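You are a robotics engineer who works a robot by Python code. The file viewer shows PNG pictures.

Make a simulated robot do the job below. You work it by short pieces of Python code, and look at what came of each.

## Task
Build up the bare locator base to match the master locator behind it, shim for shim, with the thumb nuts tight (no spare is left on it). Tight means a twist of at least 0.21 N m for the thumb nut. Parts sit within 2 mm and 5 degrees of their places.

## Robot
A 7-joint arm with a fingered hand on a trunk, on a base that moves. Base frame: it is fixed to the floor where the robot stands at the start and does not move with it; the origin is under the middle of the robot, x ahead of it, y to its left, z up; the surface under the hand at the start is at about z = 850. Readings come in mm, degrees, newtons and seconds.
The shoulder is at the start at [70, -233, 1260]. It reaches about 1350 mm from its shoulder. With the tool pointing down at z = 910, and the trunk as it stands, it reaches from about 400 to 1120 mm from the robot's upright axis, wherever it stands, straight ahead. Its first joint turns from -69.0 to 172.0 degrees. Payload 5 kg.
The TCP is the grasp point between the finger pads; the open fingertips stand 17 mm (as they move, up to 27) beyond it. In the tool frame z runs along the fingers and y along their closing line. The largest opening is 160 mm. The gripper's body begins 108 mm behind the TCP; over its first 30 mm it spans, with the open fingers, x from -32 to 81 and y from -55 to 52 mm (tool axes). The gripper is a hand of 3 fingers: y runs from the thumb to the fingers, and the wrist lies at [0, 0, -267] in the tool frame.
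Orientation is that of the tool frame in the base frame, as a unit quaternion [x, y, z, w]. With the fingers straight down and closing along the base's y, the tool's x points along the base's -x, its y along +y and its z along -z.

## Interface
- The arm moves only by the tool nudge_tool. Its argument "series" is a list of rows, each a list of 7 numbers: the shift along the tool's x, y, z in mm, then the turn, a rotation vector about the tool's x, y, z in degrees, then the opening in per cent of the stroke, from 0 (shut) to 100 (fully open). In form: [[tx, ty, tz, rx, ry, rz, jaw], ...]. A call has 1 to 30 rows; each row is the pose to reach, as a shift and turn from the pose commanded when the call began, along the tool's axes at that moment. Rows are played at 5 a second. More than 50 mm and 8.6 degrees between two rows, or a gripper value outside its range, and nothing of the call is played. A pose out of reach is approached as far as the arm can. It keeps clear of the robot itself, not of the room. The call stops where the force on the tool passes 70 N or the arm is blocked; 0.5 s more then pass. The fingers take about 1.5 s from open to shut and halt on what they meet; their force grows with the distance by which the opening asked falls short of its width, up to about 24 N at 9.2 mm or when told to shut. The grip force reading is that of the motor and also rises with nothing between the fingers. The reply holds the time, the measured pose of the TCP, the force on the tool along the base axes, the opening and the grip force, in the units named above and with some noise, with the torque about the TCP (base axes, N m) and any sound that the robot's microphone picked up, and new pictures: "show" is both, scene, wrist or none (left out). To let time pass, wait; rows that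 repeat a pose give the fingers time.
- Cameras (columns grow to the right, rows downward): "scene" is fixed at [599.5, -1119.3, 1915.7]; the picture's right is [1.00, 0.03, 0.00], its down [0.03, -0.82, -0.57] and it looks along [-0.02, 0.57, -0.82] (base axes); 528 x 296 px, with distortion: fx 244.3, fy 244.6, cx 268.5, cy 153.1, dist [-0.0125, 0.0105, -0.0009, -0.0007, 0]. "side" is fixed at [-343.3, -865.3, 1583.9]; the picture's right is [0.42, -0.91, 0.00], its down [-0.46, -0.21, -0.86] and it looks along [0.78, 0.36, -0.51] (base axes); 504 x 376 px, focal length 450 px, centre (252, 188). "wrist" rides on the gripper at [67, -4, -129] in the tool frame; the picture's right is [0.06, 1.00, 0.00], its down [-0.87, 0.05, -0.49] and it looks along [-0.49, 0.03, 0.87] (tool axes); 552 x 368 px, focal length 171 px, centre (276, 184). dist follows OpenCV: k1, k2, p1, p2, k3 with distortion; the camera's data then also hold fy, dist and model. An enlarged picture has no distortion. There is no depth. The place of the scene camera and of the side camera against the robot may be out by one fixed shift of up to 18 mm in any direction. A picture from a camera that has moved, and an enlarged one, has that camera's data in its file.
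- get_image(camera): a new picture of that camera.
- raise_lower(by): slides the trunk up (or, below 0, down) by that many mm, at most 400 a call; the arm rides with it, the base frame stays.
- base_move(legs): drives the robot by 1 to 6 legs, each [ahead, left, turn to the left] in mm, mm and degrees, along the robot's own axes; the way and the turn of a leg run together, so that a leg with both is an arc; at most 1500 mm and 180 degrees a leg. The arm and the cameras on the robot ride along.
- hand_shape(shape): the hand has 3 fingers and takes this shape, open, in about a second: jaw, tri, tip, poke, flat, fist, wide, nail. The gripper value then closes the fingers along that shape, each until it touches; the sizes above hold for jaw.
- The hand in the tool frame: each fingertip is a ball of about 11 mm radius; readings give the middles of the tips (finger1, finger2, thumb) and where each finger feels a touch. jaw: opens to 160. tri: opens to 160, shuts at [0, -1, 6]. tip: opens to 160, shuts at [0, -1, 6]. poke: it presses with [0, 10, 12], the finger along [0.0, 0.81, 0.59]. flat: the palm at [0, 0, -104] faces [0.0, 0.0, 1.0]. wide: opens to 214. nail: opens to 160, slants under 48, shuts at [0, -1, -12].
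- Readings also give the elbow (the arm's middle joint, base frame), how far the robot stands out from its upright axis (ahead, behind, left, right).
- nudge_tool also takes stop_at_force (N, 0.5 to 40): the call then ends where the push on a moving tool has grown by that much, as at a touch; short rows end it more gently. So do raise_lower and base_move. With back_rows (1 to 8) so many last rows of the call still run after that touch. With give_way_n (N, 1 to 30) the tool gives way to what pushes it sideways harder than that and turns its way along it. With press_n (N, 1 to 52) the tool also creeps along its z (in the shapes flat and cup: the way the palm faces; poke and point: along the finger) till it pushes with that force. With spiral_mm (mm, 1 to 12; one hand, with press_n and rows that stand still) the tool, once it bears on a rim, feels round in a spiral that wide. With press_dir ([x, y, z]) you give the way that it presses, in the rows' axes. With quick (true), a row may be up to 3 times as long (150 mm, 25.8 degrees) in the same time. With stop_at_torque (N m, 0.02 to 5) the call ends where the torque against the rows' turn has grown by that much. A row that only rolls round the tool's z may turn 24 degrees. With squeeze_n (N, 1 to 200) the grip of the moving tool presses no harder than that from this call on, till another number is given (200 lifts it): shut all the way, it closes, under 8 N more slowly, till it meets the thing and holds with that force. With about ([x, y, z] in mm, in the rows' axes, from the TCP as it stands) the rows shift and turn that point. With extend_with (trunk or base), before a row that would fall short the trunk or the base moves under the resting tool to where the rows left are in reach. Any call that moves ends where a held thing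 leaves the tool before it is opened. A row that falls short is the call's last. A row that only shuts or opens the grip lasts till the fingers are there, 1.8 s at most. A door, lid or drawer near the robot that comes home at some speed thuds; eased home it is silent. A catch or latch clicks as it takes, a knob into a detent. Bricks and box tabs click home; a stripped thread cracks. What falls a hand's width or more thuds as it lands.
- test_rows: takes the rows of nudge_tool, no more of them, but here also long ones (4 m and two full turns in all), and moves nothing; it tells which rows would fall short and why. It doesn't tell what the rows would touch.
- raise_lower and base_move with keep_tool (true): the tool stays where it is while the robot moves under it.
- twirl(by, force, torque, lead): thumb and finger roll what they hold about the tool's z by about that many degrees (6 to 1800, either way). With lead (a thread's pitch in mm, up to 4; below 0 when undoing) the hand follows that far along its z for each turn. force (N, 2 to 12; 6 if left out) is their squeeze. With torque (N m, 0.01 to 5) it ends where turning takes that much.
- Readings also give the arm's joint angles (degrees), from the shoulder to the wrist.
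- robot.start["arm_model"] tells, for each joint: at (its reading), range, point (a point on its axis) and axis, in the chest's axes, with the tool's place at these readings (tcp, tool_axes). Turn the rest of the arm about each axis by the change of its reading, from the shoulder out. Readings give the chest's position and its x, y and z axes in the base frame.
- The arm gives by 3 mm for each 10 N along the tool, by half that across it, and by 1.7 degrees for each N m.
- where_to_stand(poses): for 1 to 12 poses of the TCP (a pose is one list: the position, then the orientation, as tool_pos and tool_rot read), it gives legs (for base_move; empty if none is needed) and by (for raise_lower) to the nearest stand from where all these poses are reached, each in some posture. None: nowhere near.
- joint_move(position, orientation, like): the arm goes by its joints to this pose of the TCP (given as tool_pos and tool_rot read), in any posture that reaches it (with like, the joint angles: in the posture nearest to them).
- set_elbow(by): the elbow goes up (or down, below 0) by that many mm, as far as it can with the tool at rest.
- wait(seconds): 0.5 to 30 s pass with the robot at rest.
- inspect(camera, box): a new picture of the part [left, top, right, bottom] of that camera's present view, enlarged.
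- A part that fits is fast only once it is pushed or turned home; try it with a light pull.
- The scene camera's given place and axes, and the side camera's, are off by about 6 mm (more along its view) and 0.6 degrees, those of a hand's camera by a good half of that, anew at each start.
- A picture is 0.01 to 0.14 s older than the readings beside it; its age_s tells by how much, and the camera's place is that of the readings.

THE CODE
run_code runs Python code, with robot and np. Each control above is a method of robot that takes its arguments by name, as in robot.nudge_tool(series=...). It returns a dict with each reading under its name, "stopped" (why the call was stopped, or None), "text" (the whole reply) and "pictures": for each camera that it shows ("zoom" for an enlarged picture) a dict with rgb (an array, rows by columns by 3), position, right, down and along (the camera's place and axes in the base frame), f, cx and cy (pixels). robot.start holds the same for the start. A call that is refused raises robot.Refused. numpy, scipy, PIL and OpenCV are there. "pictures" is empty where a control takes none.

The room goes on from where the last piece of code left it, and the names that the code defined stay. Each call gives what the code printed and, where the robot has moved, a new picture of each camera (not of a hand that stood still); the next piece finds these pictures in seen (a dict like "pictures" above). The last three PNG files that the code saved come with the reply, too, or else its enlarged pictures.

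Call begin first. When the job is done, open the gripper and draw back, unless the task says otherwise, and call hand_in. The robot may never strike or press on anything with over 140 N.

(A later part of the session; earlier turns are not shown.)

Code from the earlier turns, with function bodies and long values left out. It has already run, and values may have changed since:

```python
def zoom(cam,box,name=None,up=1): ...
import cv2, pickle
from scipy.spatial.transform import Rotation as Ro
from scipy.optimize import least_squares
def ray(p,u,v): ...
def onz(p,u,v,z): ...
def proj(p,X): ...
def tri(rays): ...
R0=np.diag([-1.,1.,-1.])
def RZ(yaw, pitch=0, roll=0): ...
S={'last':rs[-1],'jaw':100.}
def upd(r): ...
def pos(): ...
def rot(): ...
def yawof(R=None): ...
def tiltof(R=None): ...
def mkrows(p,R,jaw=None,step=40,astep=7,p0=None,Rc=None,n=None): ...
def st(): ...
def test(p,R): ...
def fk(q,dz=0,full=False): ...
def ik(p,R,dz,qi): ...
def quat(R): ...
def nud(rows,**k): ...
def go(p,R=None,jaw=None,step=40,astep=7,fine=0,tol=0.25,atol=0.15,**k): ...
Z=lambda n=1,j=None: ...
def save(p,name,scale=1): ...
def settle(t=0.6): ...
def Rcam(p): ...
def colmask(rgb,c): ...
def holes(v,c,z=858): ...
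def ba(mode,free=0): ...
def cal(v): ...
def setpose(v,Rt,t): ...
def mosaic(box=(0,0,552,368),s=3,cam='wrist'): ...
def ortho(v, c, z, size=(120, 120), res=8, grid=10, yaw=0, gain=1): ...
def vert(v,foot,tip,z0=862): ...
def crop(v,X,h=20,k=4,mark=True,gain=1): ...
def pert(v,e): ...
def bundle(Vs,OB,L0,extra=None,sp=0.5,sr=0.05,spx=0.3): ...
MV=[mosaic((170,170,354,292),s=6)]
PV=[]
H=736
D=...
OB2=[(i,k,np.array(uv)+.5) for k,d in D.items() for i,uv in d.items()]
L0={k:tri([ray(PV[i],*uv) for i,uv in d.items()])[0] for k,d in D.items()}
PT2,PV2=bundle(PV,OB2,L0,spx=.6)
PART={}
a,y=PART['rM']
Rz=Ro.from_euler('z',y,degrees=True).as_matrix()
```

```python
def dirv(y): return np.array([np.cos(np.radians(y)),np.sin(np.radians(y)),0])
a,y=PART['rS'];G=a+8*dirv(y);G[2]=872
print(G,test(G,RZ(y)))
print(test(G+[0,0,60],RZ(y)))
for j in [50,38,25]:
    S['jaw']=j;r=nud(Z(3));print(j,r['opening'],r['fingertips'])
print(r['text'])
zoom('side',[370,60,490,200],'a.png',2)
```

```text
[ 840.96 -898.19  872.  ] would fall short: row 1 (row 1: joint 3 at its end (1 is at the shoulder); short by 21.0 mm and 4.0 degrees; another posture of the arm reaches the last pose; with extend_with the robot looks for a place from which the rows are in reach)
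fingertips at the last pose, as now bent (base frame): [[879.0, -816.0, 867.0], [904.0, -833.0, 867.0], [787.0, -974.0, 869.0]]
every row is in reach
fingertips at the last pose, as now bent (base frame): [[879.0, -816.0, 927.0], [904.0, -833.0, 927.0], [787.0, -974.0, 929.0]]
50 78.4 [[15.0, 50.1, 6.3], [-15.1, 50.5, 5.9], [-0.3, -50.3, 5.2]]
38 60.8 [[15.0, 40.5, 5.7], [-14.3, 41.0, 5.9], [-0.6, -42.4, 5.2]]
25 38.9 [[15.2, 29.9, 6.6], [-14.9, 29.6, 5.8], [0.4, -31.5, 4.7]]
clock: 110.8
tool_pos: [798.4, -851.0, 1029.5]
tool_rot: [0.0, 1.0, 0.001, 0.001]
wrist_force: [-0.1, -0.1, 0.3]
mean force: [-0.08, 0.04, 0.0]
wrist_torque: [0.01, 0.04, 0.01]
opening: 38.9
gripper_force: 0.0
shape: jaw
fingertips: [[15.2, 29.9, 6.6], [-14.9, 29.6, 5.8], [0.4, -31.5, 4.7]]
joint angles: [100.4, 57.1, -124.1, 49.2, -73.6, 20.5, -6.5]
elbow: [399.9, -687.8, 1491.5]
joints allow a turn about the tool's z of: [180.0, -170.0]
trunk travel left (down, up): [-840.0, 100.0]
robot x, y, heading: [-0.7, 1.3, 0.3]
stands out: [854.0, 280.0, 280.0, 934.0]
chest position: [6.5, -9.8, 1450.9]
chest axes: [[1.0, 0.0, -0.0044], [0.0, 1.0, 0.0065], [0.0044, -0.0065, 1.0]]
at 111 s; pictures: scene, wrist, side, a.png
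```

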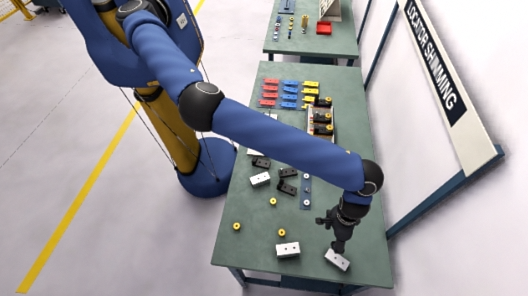

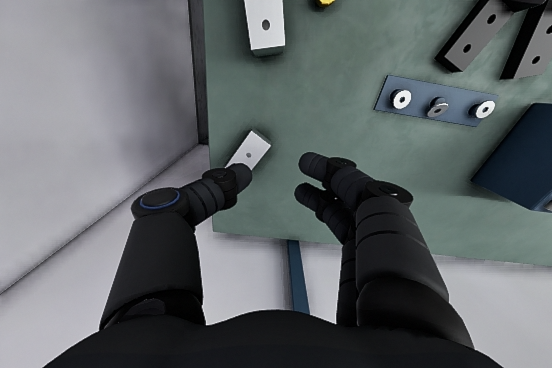

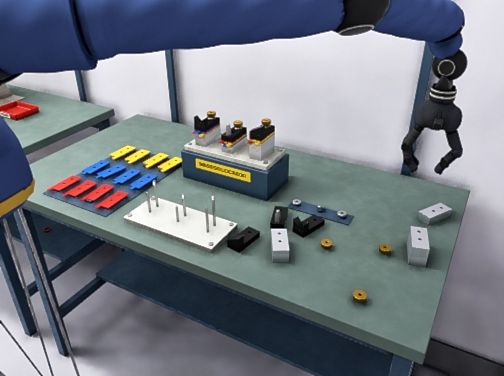

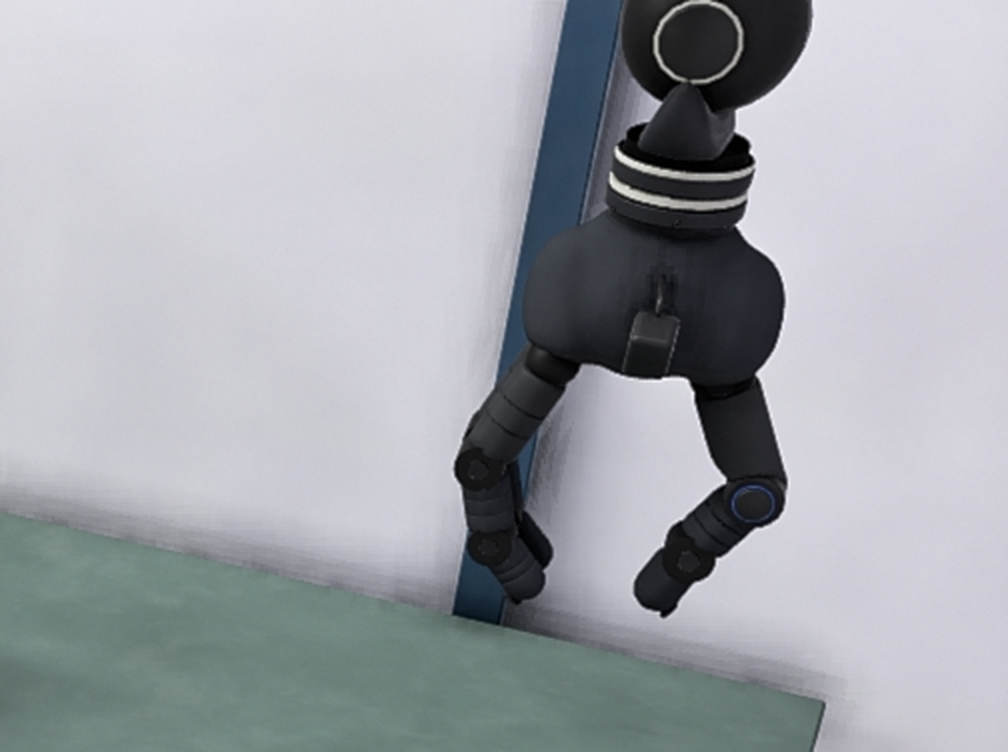

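```python
r=upd(robot.raise_lower(by=-100,keep_tool=True));st()
print(test(G-[0,0,4],RZ(y)))
qq,e,m=ik(G,RZ(y),90,np.array(r['joint angles']));print(qq,e,m)
```

```text
t 113.0 pos [ 799.8 -852.2 1030.7] yaw -0.00 tilt [0.11 0.11] F [-0.2, -0.7, 0.1] T [0.01, -0.02, 0.0] op 39.3 gf 0.1 J [109.7, 56.5, -127.5, 49.2, -80.8, 21.5, -8.9]
every row is in reach
fingertips at the last pose, as now bent (base frame): [[844.0, -865.0, 861.0], [868.0, -882.0, 861.0], [821.0, -925.0, 862.0]]
[  85.95   40.54 -147.     16.17  -59.54   54.23   28.17] 1.8214875073519683 3.5020377708860906e-09
at 113 s; pictures: scene, wrist, side
```

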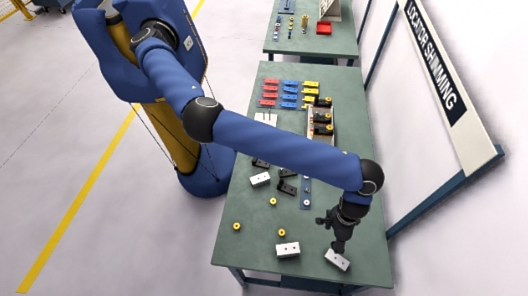

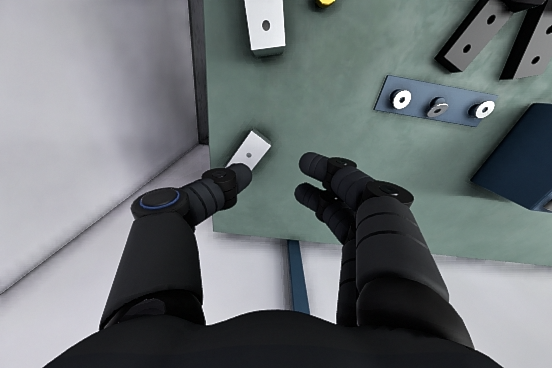

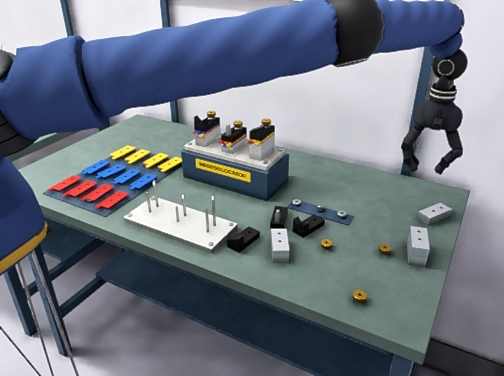

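```python
r=upd(robot.raise_lower(by=60));st()
r=upd(robot.base_move(legs=[[0,-70,0]]));st();print(r['robot x, y, heading'],r['chest position'])
print(test(G-[0,0,4],RZ(y)))
go(G+[0,0,60],y,jaw=50);settle();st()
v=mosaic((184,61,368,245),s=6)
save(ortho(v,G,874.9,size=(130,130),res=6),'a.png')
```

```text
t 114.3 pos [ 799.4 -852.  1089.4] yaw -0.00 tilt [0.11 0.11] F [0.1, 0.4, -0.4] T [0.01, 0.02, 0.0] op 39.3 gf 0.1 J [109.4, 56.5, -126.9, 49.1, -81.0, 21.2, -9.1]
t 116.2 pos [ 800.3 -923.1 1088.8] yaw 0.11 tilt [0.11 0.11] F [0.5, 0.2, 0.4] T [0.0, 0.04, 0.01] op 39.4 gf 0.1 J [109.5, 56.6, -126.9, 49.3, -81.0, 21.1, -9.0]
[-2.6, -69.4, -0.1] [5.8, -81.3, 1407.3]
every row is in reach
fingertips at the last pose, as now bent (base frame): [[846.0, -864.0, 863.0], [870.0, -881.0, 863.0], [822.0, -924.0, 864.0]]
t 118.3 pos [ 839.9 -897.6  931.8] yaw -34.69 tilt [0.07 0.22] F [-0.4, 0.2, 0.5] T [0.0, -0.02, 0.01] op 79.4 gf 0.1 J [90.7, 51.3, -116.0, 39.4, -73.2, 19.5, 25.8]
at 118 s; pictures: scene, wrist, side, a.png
```

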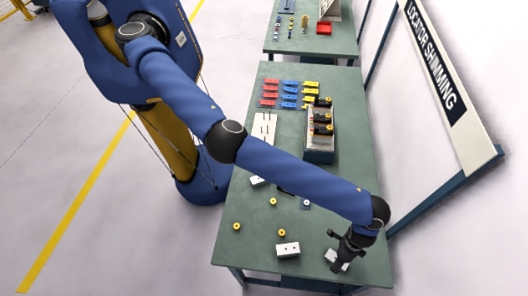

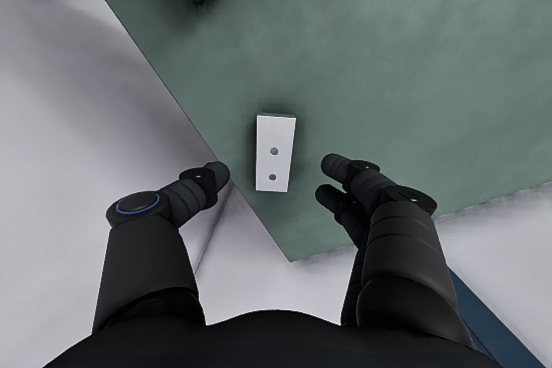

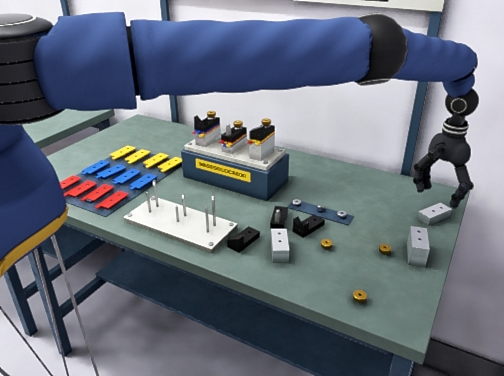

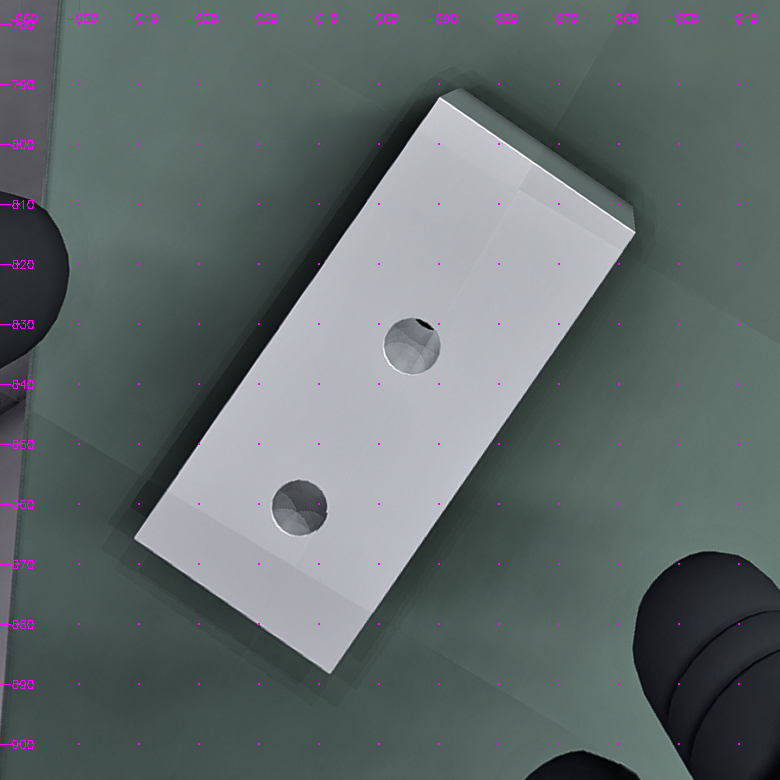

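```python
from scipy.ndimage import map_coordinates,gaussian_filter1d
def circ(c,r,n=24):
    a=np.arange(n)*2*np.pi/n;N=np.c_[np.cos(a),np.sin(a),0*a];return np.array(c,float)+r*N,N
def seg(a,b,n=12,m=.06):
    a=np.array(a,float);b=np.array(b,float);s=np.linspace(m,1-m,n)[:,None];d=(b-a)/np.linalg.norm(b-a)
    return a+s*(b-a),np.tile([d[1],-d[0],0],(n,1))
def cat(*L): return np.vstack([l[0] for l in L]),np.vstack([l[1] for l in L])
XF,XB,HW,HR=-36.8,53.0,20.,4.7
def partmodel(kind='riser'):
    L=[circ((0,0,0),HR),circ((33,0,0),HR),seg((XB,-HW,0),(XB,HW,0),14)]
    x0=XF if kind!='loc' else -10
    L+=[seg((x0,-HW,0),(XB,-HW,0),20),seg((XB,HW,0),(x0,HW,0),20)]
    if kind=='riser': L.append(seg((XF,HW,0),(XF,-HW,0),14))
    return cat(*L)
def findedges(v,X,N,rng,img=None):
    img=v['rgb'].astype(np.float32) if img is None else img
    u=proj(v,X);Tn=np.cross(N,[0,0,1.]) if not isinstance(N,tuple) else None
    t=proj(v,X+.1*Tn)-u;t/=np.linalg.norm(t,axis=1)[:,None];n=np.c_[t[:,1],-t[:,0]]
    sc=((proj(v,X+.1*N)-u)*n).sum(1)*10;n*=np.sign(sc)[:,None];sc=np.abs(sc)
    K=int(np.ceil(rng*np.median(sc)*2))+6;s=np.arange(-K,K+1)*.5
    prof=0
    for o in (-1.5,0,1.5):
        Q=u[:,None,:]+s[None,:,None]*n[:,None,:]+o*t[:,None,:]-.5
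        prof=prof+np.stack([map_coordinates(img[...,c],[Q[...,1],Q[...,0]],order=1,mode='nearest') for c in range(3)],-1)/3
    g=np.linalg.norm(gaussian_filter1d(prof,1.6,axis=1,order=1),axis=2)
    w=np.exp(-.5*(s/(s[-1]*.8))**2);gw=g*w;gw[:,:3]=0;gw[:,-3:]=0
    k=gw.argmax(1);i=np.arange(len(k));a,b,c=g[i,k-1],g[i,k],g[i,np.minimum(k+1,len(s)-1)]
    d=s[k]+.5*np.clip(.5*(a-c)/np.minimum(a-2*b+c,-1e-6),-1,1)
    Hh,Ww=img.shape[:2];ok=(u[:,0]>3)&(u[:,0]<Ww-3)&(u[:,1]>3)&(u[:,1]<Hh-3)&(b>0.6)
    return u+d[:,None]*n,n,sc,ok,b
def fitpose(v,model,R,t,sig=(5,5,5,3,3,5),rngs=(3,1.5,.8,.5),gain=1,draw=None,pivot=None):
    X0,N0=model;x=np.zeros(6);img=v['rgb'].astype(np.float32)
    if gain!=1: img=255*(img/255)**(1/gain)
    pv=t if pivot is None else pivot
    def PP(x):
        dR=Ro.from_rotvec(x[3:],degrees=True).as_matrix();return dR@R,pv+dR@(t-pv)+x[:3]
    for rng in rngs:
        Rr,tt=PP(x);q,n,sc,ok,b=findedges(v,X0@Rr.T+tt,N0@Rr.T,rng,img)
        def f(x):
            Rr,tt=PP(x);return np.r_[(((proj(v,X0@Rr.T+tt)-q)*n).sum(1)/sc)[ok]/max(.12,rng*.12),x/np.array(sig)]
        def loss(z):
            m=np.arange(len(z))<len(z)-6
            return np.where(m,[np.log1p(z),1/(1+z),-1/(1+z)**2],[z,np.ones_like(z),0*z])
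        x=least_squares(f,x,loss=loss).x
    Rr,tt=PP(x);e=((proj(v,X0@Rr.T+tt)-q)*n).sum(1)/sc;inl=ok&(np.abs(e)<.25)
    if draw:
        im=np.clip(img,0,255).astype(np.uint8).copy();u=proj(v,X0@Rr.T+tt)
        for a,g in zip(u,inl): cv2.circle(im,(int(a[0]),int(a[1])),1,(0,255,0) if g else (255,0,255),-1)
        lo=np.maximum(u.min(0)-60,0).astype(int);hi=(u.max(0)+60).astype(int);save(im[lo[1]:hi[1],lo[0]:hi[0]],draw)
    return Rr,tt,dict(inl=inl.mean().round(2),rms=np.sqrt(np.mean(e[inl]**2)).round(3),e=e,x=x,ok=inl)
def Rz(y): return Ro.from_euler('z',y,degrees=True).as_matrix()
def eul(R): return Ro.from_matrix(R).as_euler('ZYX',degrees=True)
Rp,tp,inf=fitpose(v,partmodel(),Rz(y),PART['rS'][0],sig=(5,5,.5,.1,.1,5),draw='a.png')
print(tp,eul(Rp),inf['inl'],inf['rms']);e=inf['e'];print([np.median(e[a:b]).round(2) for a,b in [(0,24),(24,48),(48,62),(62,82),(82,102),(102,116)]])
Rp2,tp2,inf=fitpose(v,partmodel(),Rz(y),PART['rS'][0]);print(tp2,eul(Rp2),inf['inl'],inf['rms'])
```

```text
[ 833.72 -894.54  874.43] [-34.71   0.03  -0.01] 1.0 0.064
[np.float64(0.02), np.float64(0.1), np.float64(0.0), np.float64(-0.01), np.float64(0.01), np.float64(-0.01)]
[ 833.72 -894.54  874.43] [-34.71   0.05  -0.12] 1.0 0.063
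at 118 s; pictures: a.png
```

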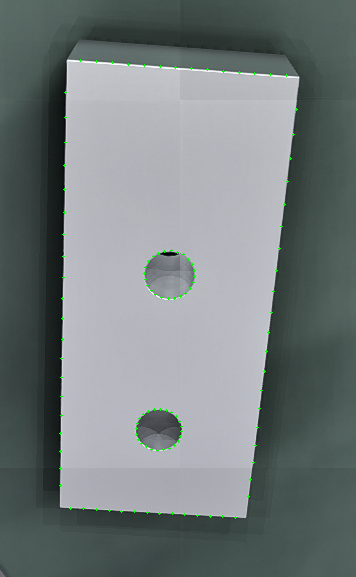

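```python
S['cp']=pos();S['cR']=rot()
def resync(a=1.):
    S['cp']=S['cp']+a*(pos()-S['cp']);w=Ro.from_matrix(rot()@S['cR'].T).as_rotvec();S['cR']=Ro.from_rotvec(a*w).as_matrix()@S['cR']
def go(p,R=None,jaw=None,step=40,astep=7,hold=0,al=0.25,**k):
    p=np.array(p,float)
    if R is None: R=S['cR']
    elif np.isscalar(R): R=RZ(R)
    if jaw is not None: S['jaw']=jaw
    while True:
        rows=mkrows(p,R,step=step,astep=astep,p0=S['cp'],Rc=S['cR'])
        last=len(rows)+hold<=30
        rr=rows+[rows[-1]]*hold if last else rows[:min(30,len(rows)-1)]
        r=nud(rr,**k);e=np.array(rr[-1])
        S['cp']=S['cp']+S['cR']@e[:3];S['cR']=S['cR']@Ro.from_rotvec(e[3:6],degrees=True).as_matrix()
        if r['stopped'] or 'short' in r['text']:
            if not r['stopped']: print(r['text'])
            resync();return r
        if last: break
    if np.linalg.norm(pos()-S['cp'])>5: print('  off by',pos()-S['cp'])
    resync(al)
    return r
def rel(d,w=(0,0,0),**k):
    k.setdefault('al',0)
    return go(S['cp']+np.array(d,float),Ro.from_rotvec(w,degrees=True).as_matrix()@S['cR'],**k)
def grip(j,n=2,**k):
    S['jaw']=j;return nud(Z(n),**k)
def info(r=None):
    r=S['last'] if r is None else r
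    print({k:r[k] for k in r if k not in('text','pictures','joint angles','elbow','trunk travel left (down, up)','robot x, y, heading','stands out','chest position','chest axes','tool_rot','clock','shape') and not k.startswith('joints allow')})
Gp=tp+Rp@[8,0.8,0];Gp[2]=873
go(Gp+[0,0,25],eul(Rp)[0],jaw=40,step=20);st()
go(Gp,step=8,stop_at_force=8);settle();st()
r=grip(0,3);st();info()
```

```text
t 119.3 pos [ 842.6 -898.7  898.1] yaw -34.66 tilt [-0.07 -0.22] F [0.5, -0.2, 1.4] T [0.02, 0.0, -0.01] op 61.8 gf 0.0 J [87.8, 49.7, -117.2, 37.0, -70.1, 21.2, 26.3]
t 121.5 pos [ 842.1 -898.5  874.1] yaw -34.66 tilt [-0.07 -0.22] F [-0.3, -0.6, -0.4] T [-0.01, -0.01, 0.03] op 64.0 gf 0.0 J [85.5, 48.9, -116.7, 35.3, -68.6, 21.7, 26.2]
t 125.4 pos [ 841.9 -898.6  874.1] yaw -34.66 tilt [-0.07 -0.22] F [-0.7, -0.4, 0.2] T [0.02, 0.01, 0.01] op 0.0 gf 23.8 J [85.5, 48.9, -116.7, 35.3, -68.6, 21.7, 26.2]
{'stopped': None, 'tool_pos': [841.9, -898.6, 874.1], 'wrist_force': [-0.7, -0.4, 0.2], 'mean force': [0.05, 0.02, -0.04], 'wrist_torque': [0.02, 0.01, 0.01], 'opening': 0.0, 'gripper_force': 23.8, 'fingertips': [[15.7, 5.8, 4.6], [-14.3, 4.6, 5.5], [-0.7, -2.7, 3.2]]}
at 126 s; pictures: scene, wrist, side
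```

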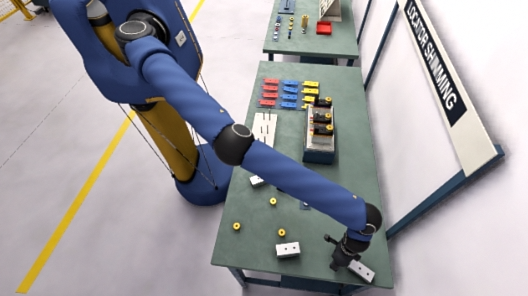

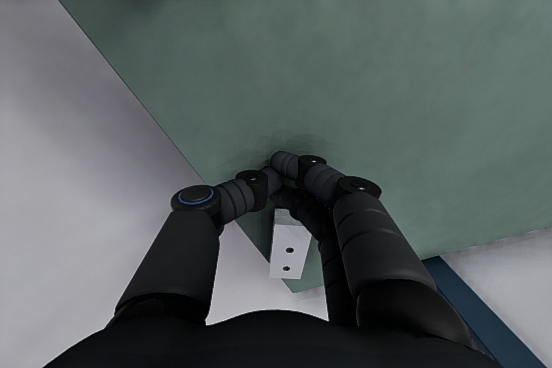

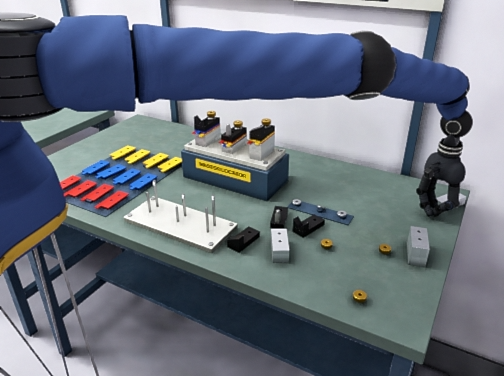

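```python
print(r['text'])
v=mosaic((184,122,368,306),s=6);save(v,'a.png')
zoom('scene',[310,225,400,295],'b.png',2)
save(ortho(v,Gp+70*dirv(y),874.4,size=(200,200),res=4),'c.png')
```

```text
clock: 125.4
tool_pos: [841.9, -898.6, 874.1]
tool_rot: [0.298, 0.955, -0.002, 0.0]
wrist_force: [-0.7, -0.4, 0.2]
mean force: [0.05, 0.02, -0.04]
wrist_torque: [0.02, 0.01, 0.01]
opening: 0.0
gripper_force: 23.8
shape: jaw
fingertips: [[15.7, 5.8, 4.6], [-14.3, 4.6, 5.5], [-0.7, -2.7, 3.2]]
joint angles: [85.5, 48.9, -116.7, 35.3, -68.6, 21.7, 26.2]
elbow: [462.7, -701.7, 1364.3]
joints allow a turn about the tool's z of: [170.0, -210.0]
trunk travel left (down, up): [-799.0, 141.0]
robot x, y, heading: [-2.6, -69.2, -0.1]
stands out: [900.0, 280.0, 280.0, 890.0]
chest position: [6.7, -79.9, 1411.8]
chest axes: [[1.0, 0.0017, -0.0048], [-0.0017, 1.0, 0.0061], [0.0049, -0.0061, 1.0]]
at 129 s; pictures: a.png, b.png, c.png
```

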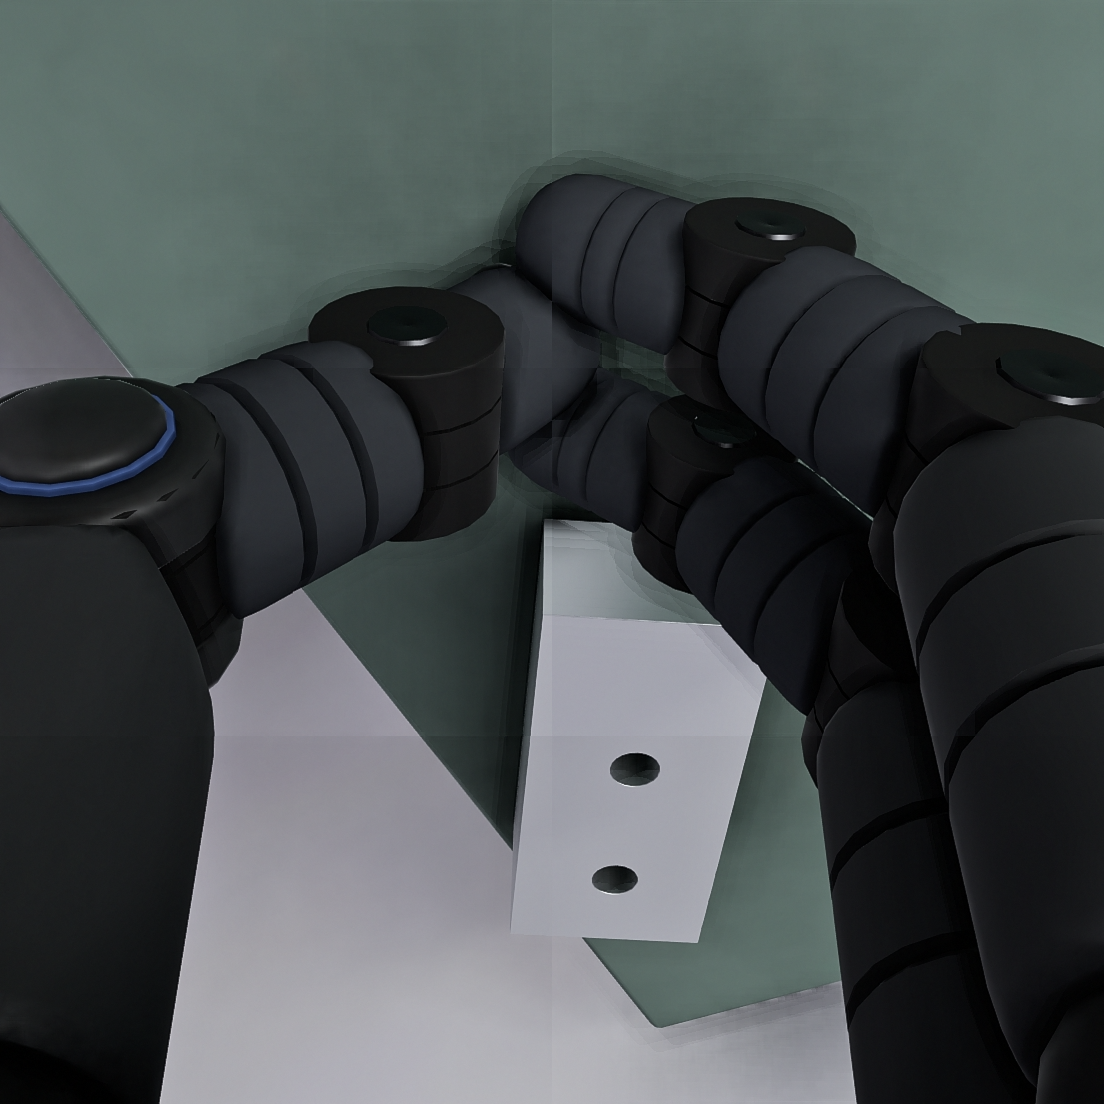

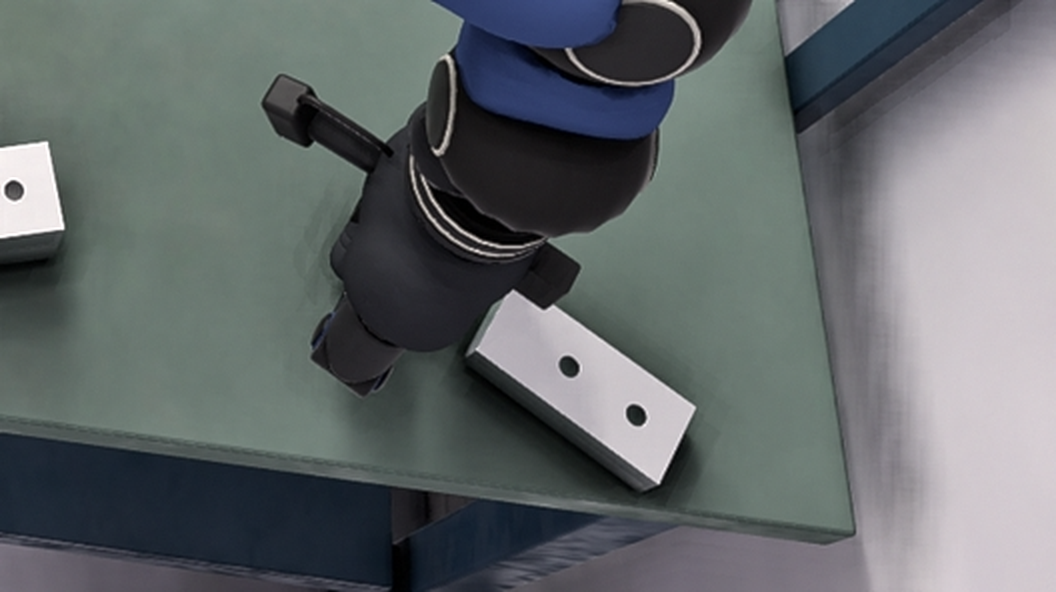

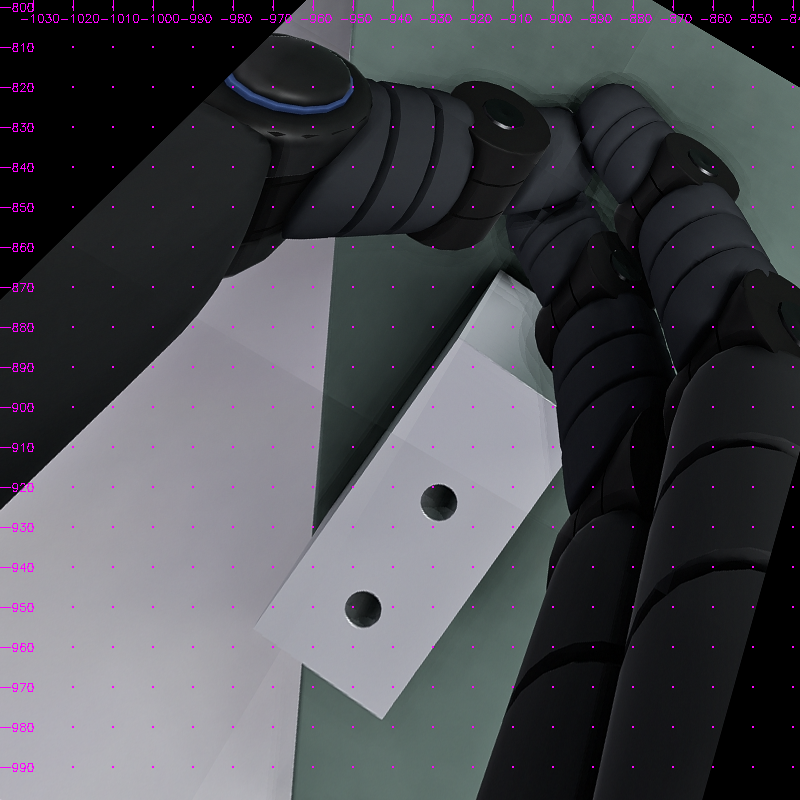

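```python
rel([0,0,100],step=25);st()
print(onz(PV2[0],1656,152,850.5),onz(PV2[0],950,0,850.5),onz(PV2[3],885,1,850.5))
a=np.array([923.8,-928.6,874.4]);y=-35.3
G=a+8*dirv(y);G[2]=873
print(test(G,RZ(y)))
for oy in [-70,-170,-220,-270]:
    qq,e,m=ik(G-[0,oy,0],RZ(y),150,np.array(S['last']['joint angles']));print(oy,qq.round(0),round(e,1),round(m))
```

```text
t 132.3 pos [ 842.1 -897.5  974.6] yaw -34.66 tilt [-0.07 -0.22] F [0.5, 0.1, -0.1] T [-0.01, 0.01, -0.01] op 0.0 gf 24.1 J [93.9, 51.8, -116.0, 40.5, -76.2, 18.4, 25.3]
[ 400.22 -121.16  850.5 ] [ 373.67 -457.37  850.5 ] [ 354.44 -705.06  850.5 ]
would fall short: row 1 (row 1: joint 3 at its end (1 is at the shoulder); short by 70.0 mm and 0.0 degrees; the last pose is in reach with the trunk moved by -50.0 mm; with extend_with the robot looks for a place from which the rows are in reach)
fingertips at the last pose, as now bent (base frame): [[921.0, -921.0, 869.0], [944.0, -939.0, 868.0], [928.0, -937.0, 870.0]]
-70 [  80.   35. -147.   12.  -46.   54.   42.] 34.4 0
-170 [  83.   31. -147.   17.  -54.   53.   43.] 1.1 0
-220 [  85.   35. -130.   26.  -64.   35.   37.] 0.1 17
-270 [  86.   38. -119.   36.  -68.   23.   39.] 0.0 16
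at 132 s; pictures: scene, wrist, side
```

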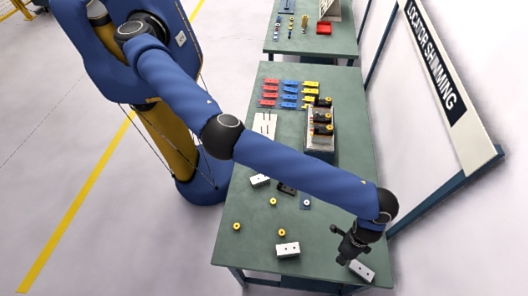

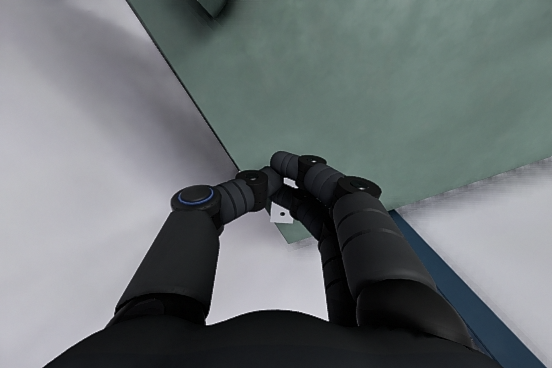

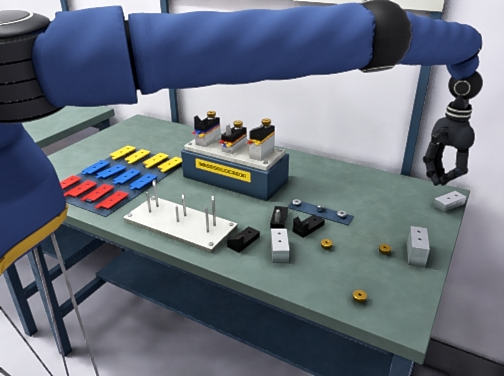

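```python
grip(50,2)
r=upd(robot.base_move(legs=[[-5,-200,0]],keep_tool=True));st();print(r['robot x, y, heading']);resync()
a,y=PART['rT'];G=a+8*dirv(y)
go([G[0],G[1],975],y);settle();st()
v=mosaic((184,61,368,245),s=6)
Rp,tp,inf=fitpose(v,partmodel(),Rz(y),a);print(tp,eul(Rp),inf['inl'],inf['rms'])
y=eul(Rp)[0];Gp=tp+Rz(y)@[8,0.8,0];Gp[2]=tp[2]-8
go(Gp+[0,0,35],y,jaw=40,step=20);st()
go(Gp,step=8,stop_at_force=8);settle();st()
def totool(v,Rp,tp): return v['Rt'].T@(tp-v['t']),eul((v['Rt']@R0.T).T@Rp)
v=mosaic((184,122,368,245),s=6)
Rp,tp,inf=fitpose(v,partmodel(),Rp,tp,draw='a.png');print(tp,eul(Rp),inf['inl'],inf['rms'],totool(v,Rp,tp))
```

```text
t 140.2 pos [ 843.6 -891.6  975.3] yaw -34.55 tilt [-0.07 -0.22] F [-0.5, 0.0, -0.5] T [0.01, -0.03, -0.05] op 80.0 gf 0.0 J [97.6, 54.3, -112.5, 70.4, -76.0, 9.0, 51.3]
[-6.5, -264.1, 0.2]
t 142.7 pos [ 646.1 -874.2  975.5] yaw 9.98 tilt [ 0.25 -0.21] F [0.3, 0.1, 0.1] T [-0.02, 0.0, -0.01] op 80.0 gf 0.2 J [106.3, 73.2, -118.8, 102.9, -76.1, 0.9, 18.9]
[ 636.72 -875.3   904.08] [10.05  0.25  0.02] 1.0 0.046
t 144.4 pos [ 644.1 -871.7  930.1] yaw 10.10 tilt [ 0.02 -0.23] F [-0.6, -0.8, -1.1] T [-0.04, 0.04, 0.01] op 64.5 gf 0.0 J [102.2, 72.2, -120.0, 101.7, -71.3, -0.6, 18.7]
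t 146.8 pos [ 645.3 -874.   895.9] yaw 10.10 tilt [ 0.02 -0.23] F [0.5, -0.8, -0.2] T [0.01, -0.01, -0.01] op 64.5 gf 0.1 J [98.8, 71.5, -120.3, 100.2, -68.0, -1.6, 17.9]
[ 636.32 -875.54  904.45] [10.12 -0.07 -0.06] 1.0 0.065 (array([ 8.81,  0.03, -8.7 ]), array([0.02, 0.01, 0.14]))
at 147 s; pictures: scene, wrist, side, a.png
```

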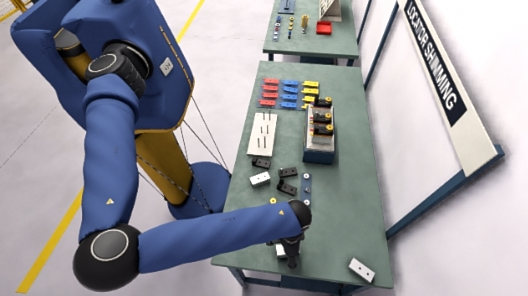

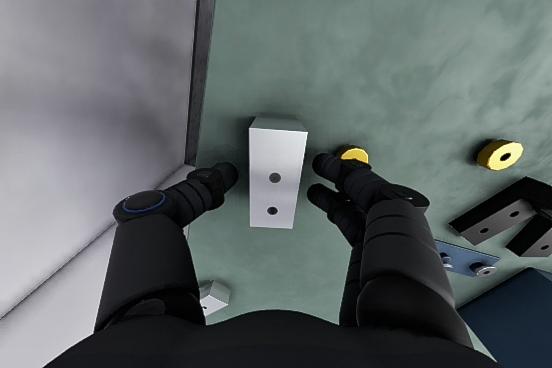

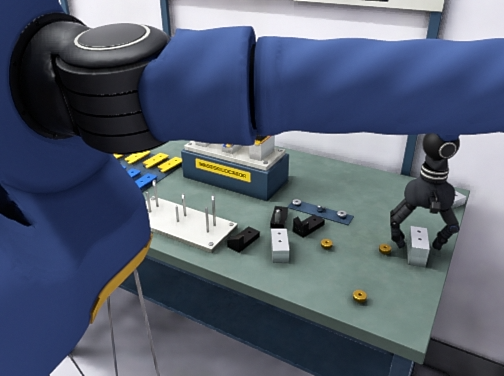

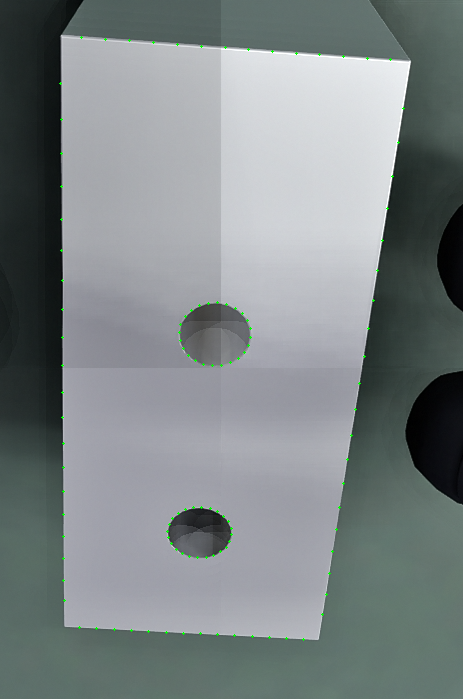

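```python
def held(Rp=None,tp=None,kind='riser',draw=None,gain=1,box=(184,122,368,245),**k):
    # track a part by its pose in the tool frame
    v=mosaic(box,s=6)
    if Rp is None: Rp=v['Rt']@S['hR'];tp=v['t']+v['Rt']@S['ht']
    Rp,tp,inf=fitpose(v,partmodel(kind),Rp,tp,draw=draw,gain=gain,**k)
    S['hR']=v['Rt'].T@Rp;S['ht']=v['Rt'].T@(tp-v['t'])
    print('  part',tp,eul(Rp),'in tool',*totool(v,Rp,tp),inf['inl'],inf['rms'])
    return v,Rp,tp,inf
held(Rp,tp)
for j in [29,26,24,22,19,15]:
    r=grip(j,2);print(j,r['opening'],r['gripper_force'],r['fingertips'],r['wrist_force'],[r[k] for k in r if 'touch' in k or 'feel' in k])
    v,Rp,tp,inf=held()
    if inf['inl']<.6: break
info()
```

```text
part [ 636.32 -875.54  904.45] [10.12 -0.07 -0.06] in tool [ 8.81  0.03 -8.69] [0.02 0.   0.15] 1.0 0.065
29 45.5 0.1 [[15.6, 33.4, 7.1], [-15.3, 33.9, 7.4], [0.1, -35.6, 4.8]] [-0.5, 0.4, -0.6] []
  part [ 636.28 -875.54  904.48] [10.12 -0.07 -0.06] in tool [ 8.75  0.03 -8.67] [0.03 0.01 0.15] 1.0 0.066
26 42.4 0.1 [[15.0, 31.7, 6.7], [-15.3, 30.8, 6.1], [-0.2, -32.6, 3.6]] [-0.7, 0.0, 0.2] []
  part [ 636.28 -875.49  904.43] [10.11 -0.08 -0.09] in tool [ 8.73  0.07 -8.73] [ 0.02 -0.01  0.11] 1.0 0.067
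24 38.2 0.0 [[15.0, 29.3, 7.6], [-15.5, 29.3, 5.9], [0.3, -30.7, 5.5]] [-0.1, -0.5, 0.9] [[None, None, [0.0, -20.0, 5.1]]]
  part [ 636.31 -875.5   904.47] [10.12 -0.07 -0.08] in tool [ 8.76  0.07 -8.61] [0.02 0.01 0.13] 1.0 0.064
22 36.5 4.6 [[14.9, 29.8, 5.5], [-15.2, 28.7, 6.3], [-0.2, -29.8, 4.5]] [0.3, 0.4, -0.9] [[[15.4, 19.9, 6.9], [-14.5, 20.3, 6.7], [0.0, -20.2, 4.9]]]
  part [ 636.34 -875.54  904.48] [10.09 -0.05 -0.07] in tool [ 8.76  0.05 -8.82] [0.04 0.03 0.15] 1.0 0.065
19 35.3 12.9 [[15.3, 28.3, 7.4], [-15.1, 28.2, 6.2], [0.6, -29.2, 5.1]] [0.7, -1.9, 0.1] [[[14.9, 20.4, 7.5], [-15.2, 20.5, 6.1], [0.0, -20.1, 6.0]]]
  part [ 636.33 -875.54  904.5 ] [10.1  -0.08 -0.05] in tool [ 8.75  0.15 -8.9 ] [ 0.07 -0.02  0.09] 1.0 0.065
15 34.8 24.1 [[15.5, 27.7, 6.3], [-15.1, 28.2, 6.2], [0.1, -29.0, 3.2]] [0.5, -0.5, -0.1] [[[15.6, 19.8, 5.8], [-14.9, 19.0, 6.2], [0.3, -19.8, 3.5]]]
  part [ 636.3  -875.51  904.48] [10.13 -0.07 -0.08] in tool [ 8.75  0.15 -9.07] [0.04 0.01 0.05] 1.0 0.066
{'stopped': None, 'tool_pos': [645.3, -874.1, 895.5], 'wrist_force': [0.5, -0.5, -0.1], 'mean force': [-0.15, -0.64, 0.04], 'wrist_torque': [0.06, 0.0, -0.01], 'opening': 34.8, 'gripper_force': 24.1, 'fingertips': [[15.5, 27.7, 6.3], [-15.1, 28.2, 6.2], [0.1, -29.0, 3.2]], 'touch': [[15.6, 19.8, 5.8], [-14.9, 19.0, 6.2], [0.3, -19.8, 3.5]]}
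at 153 s; pictures: scene, wrist, side, 368_zoom.png, 369_zoom.png, 370_zoom.png
```

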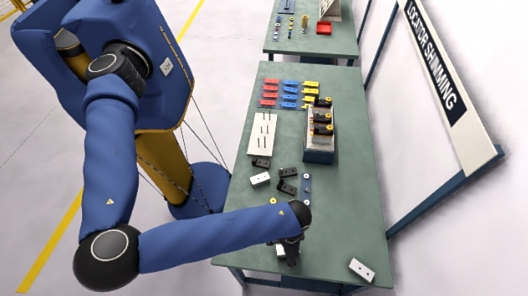

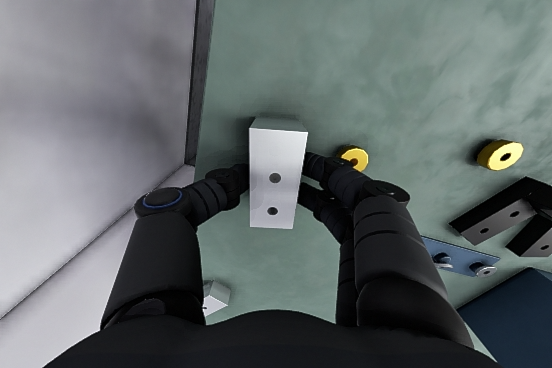

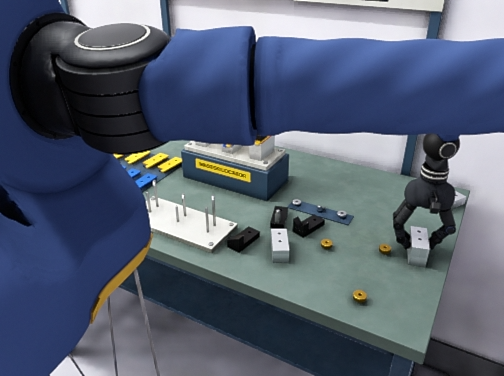

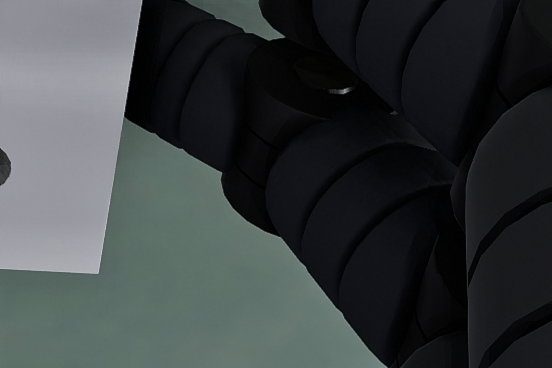

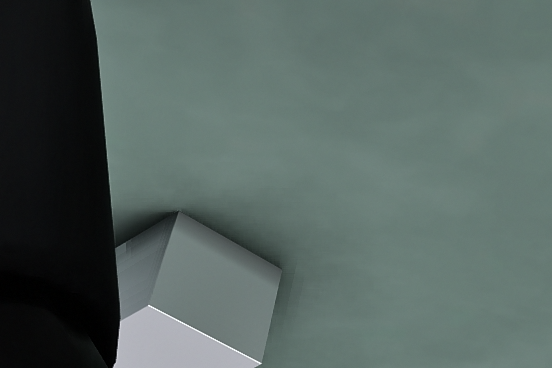

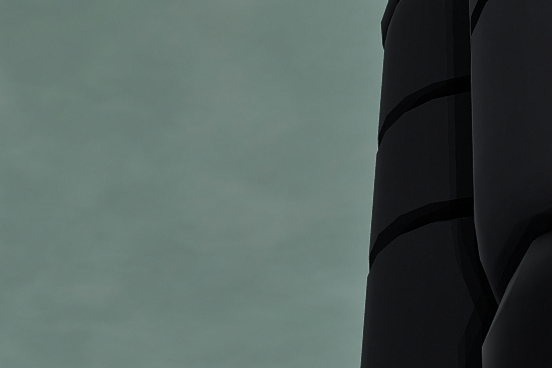

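```python
BX=(184,122.67,368,245.3)
def held(Rp=None,tp=None,kind='riser',draw='h.png',gain=1,box=BX,**k):
    v=mosaic(box,s=6)
    if Rp is None: Rp=v['Rt']@S['hR'];tp=v['t']+v['Rt']@S['ht']
    Rp,tp,inf=fitpose(v,partmodel(kind),Rp,tp,draw=draw,gain=gain,**k)
    S['hR']=v['Rt'].T@Rp;S['ht']=v['Rt'].T@(tp-v['t'])
    print('  part',tp,eul(Rp),'in tool',*totool(v,Rp,tp),inf['inl'],inf['rms'])
    return v,Rp,tp,inf
rel([0,0,15],step=5);settle(1);st();print(S['last']['mean force']);held()
rel([0,0,-14],step=4,stop_at_force=6);st();held()
grip(24,1);grip(40,1);held()
rel([0,0,90],step=25)
a=np.array([923.8,-928.6,874.4]);y=-35.3;G=a+8*dirv(y)
go([G[0],G[1],985],y);go([G[0],G[1],925],y,step=20);settle();st()
v,Rp,tp,inf=held(Rz(y),a,box=(184,92,368,214.6))
```

```text
t 154.8 pos [ 644.4 -874.1  910.5] yaw 10.10 tilt [ 0.02 -0.23] F [0.0, 0.3, -5.1] T [0.0, -0.02, 0.0] op 34.8 gf 23.9 J [99.8, 72.0, -119.4, 101.0, -69.7, -1.4, 18.3]
[0.1, 0.02, -5.25]
  part [ 636.44 -875.62  919.05] [10.08 -0.25 -0.31] in tool [ 8.77  0.23 -8.81] [ 0.03 -0.19 -0.14] 1.0 0.075
t 156.0 pos [ 645.5 -873.8  896.6] yaw 10.10 tilt [ 0.02 -0.23] F [-0.2, -0.1, -4.3] T [0.01, 0.03, 0.0] op 34.8 gf 24.2 J [98.4, 71.7, -119.5, 100.4, -68.4, -1.8, 18.0]
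  part [ 636.99 -875.76  905.37] [10.07 -0.22 -0.29] in tool [ 8.76  0.23 -8.8 ] [ 0.03 -0.2  -0.11] 1.0 0.071
  part [ 636.98 -876.08  904.27] [10.09 -0.1  -0.04] in tool [ 8.8   0.01 -7.69] [ 0.06 -0.07  0.14] 1.0 0.07
t 163.3 pos [ 932.  -932.1  922.8] yaw -35.28 tilt [0.1  0.33] F [0.0, -0.4, 0.7] T [0.03, 0.03, 0.01] op 65.6 gf 0.0 J [90.0, 41.0, -116.1, 41.2, -71.7, 19.2, 38.9]
  part [ 925.84 -929.17  874.33] [-35.3    0.07  -0.03] in tool [ 6.87 -1.34 49.27] [-0.1   0.01 -0.33] 0.99 0.088
at 163 s; pictures: scene, wrist, side, h.png
```

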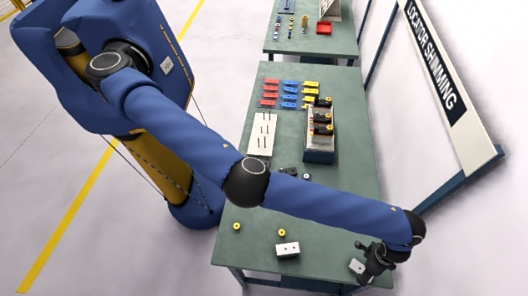

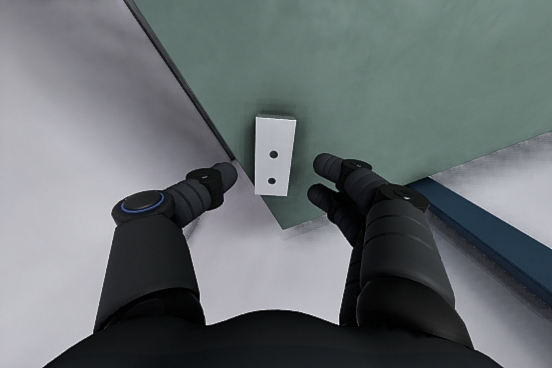

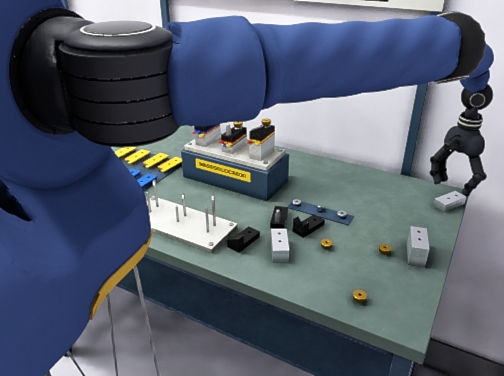

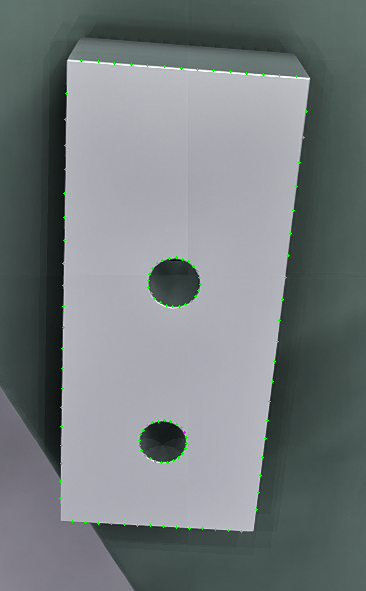

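```python
def touch():
    return S['last'].get('touch')
def gs():
    r=S['last'];print('  grip',S['jaw'],r['opening'],r['gripper_force'],r['fingertips'],touch(),r.get('mean force',r['wrist_force']))
y=eul(Rp)[0];Gp=tp+Rz(y)@[8,0.3,0];Gp[2]=872.5
go(Gp+[0,0,22],y,jaw=36,step=15);st()
go(Gp,step=8,stop_at_force=8);settle();st()
v,Rp,tp,inf=held(Rp,tp)
if inf['inl']>.8:
    for j in [27,23,19,14]:
        grip(j,2);gs()
    v,Rp,tp,inf=held()
```

```text
t 164.5 pos [ 933.1 -933.3  892.8] yaw -35.28 tilt [0.07 0.22] F [-0.6, 0.0, -0.2] T [-0.01, -0.01, -0.01] op 56.5 gf 0.1 J [87.5, 39.9, -115.8, 38.6, -70.1, 19.7, 38.2]
t 166.8 pos [ 932.2 -935.2  873.8] yaw -35.28 tilt [0.1  0.33] F [0.5, 0.1, -0.4] T [-0.02, -0.01, 0.01] op 56.5 gf 0.1 J [85.7, 39.2, -115.6, 36.9, -68.9, 20.0, 37.8]
  part [ 925.42 -928.57  874.32] [-35.3   -0.13   0.04] in tool [ 8.45  1.17 -0.63] [-0.08 -0.16 -0.34] 1.0 0.094
  grip 27 42.7 0.1 [[15.0, 31.5, 6.6], [-15.3, 32.5, 5.4], [0.2, -33.3, 4.7]] None [-0.2, -0.04, 0.12]
  grip 23 38.2 6.0 [[14.9, 29.3, 5.9], [-14.4, 29.3, 5.9], [0.0, -29.2, 3.9]] [[15.0, 20.1, 6.2], [-15.1, 20.1, 6.1], [-0.1, -20.2, 4.0]] [0.17, -0.15, 0.28]
  grip 19 36.1 16.8 [[14.7, 28.2, 5.1], [-16.0, 28.9, 6.2], [-0.1, -28.8, 3.5]] [[15.0, 20.2, 6.0], [-14.3, 20.0, 5.8], [0.0, -20.4, 3.7]] [0.14, 0.07, -0.19]
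  grip 14 35.8 24.4 [[14.7, 28.2, 5.1], [-16.0, 28.9, 6.2], [-0.1, -28.8, 3.5]] [[14.9, 20.1, 5.5], [-15.2, 19.9, 6.7], [-0.1, -20.8, 4.1]] [0.25, 0.49, 0.03]
  part [ 925.1  -929.26  874.26] [-35.12  -0.14   0.01] in tool [ 8.42  0.32 -0.98] [ 0.1  -0.16 -0.39] 0.98 0.093
at 170 s; pictures: scene, wrist, side, h.png
```

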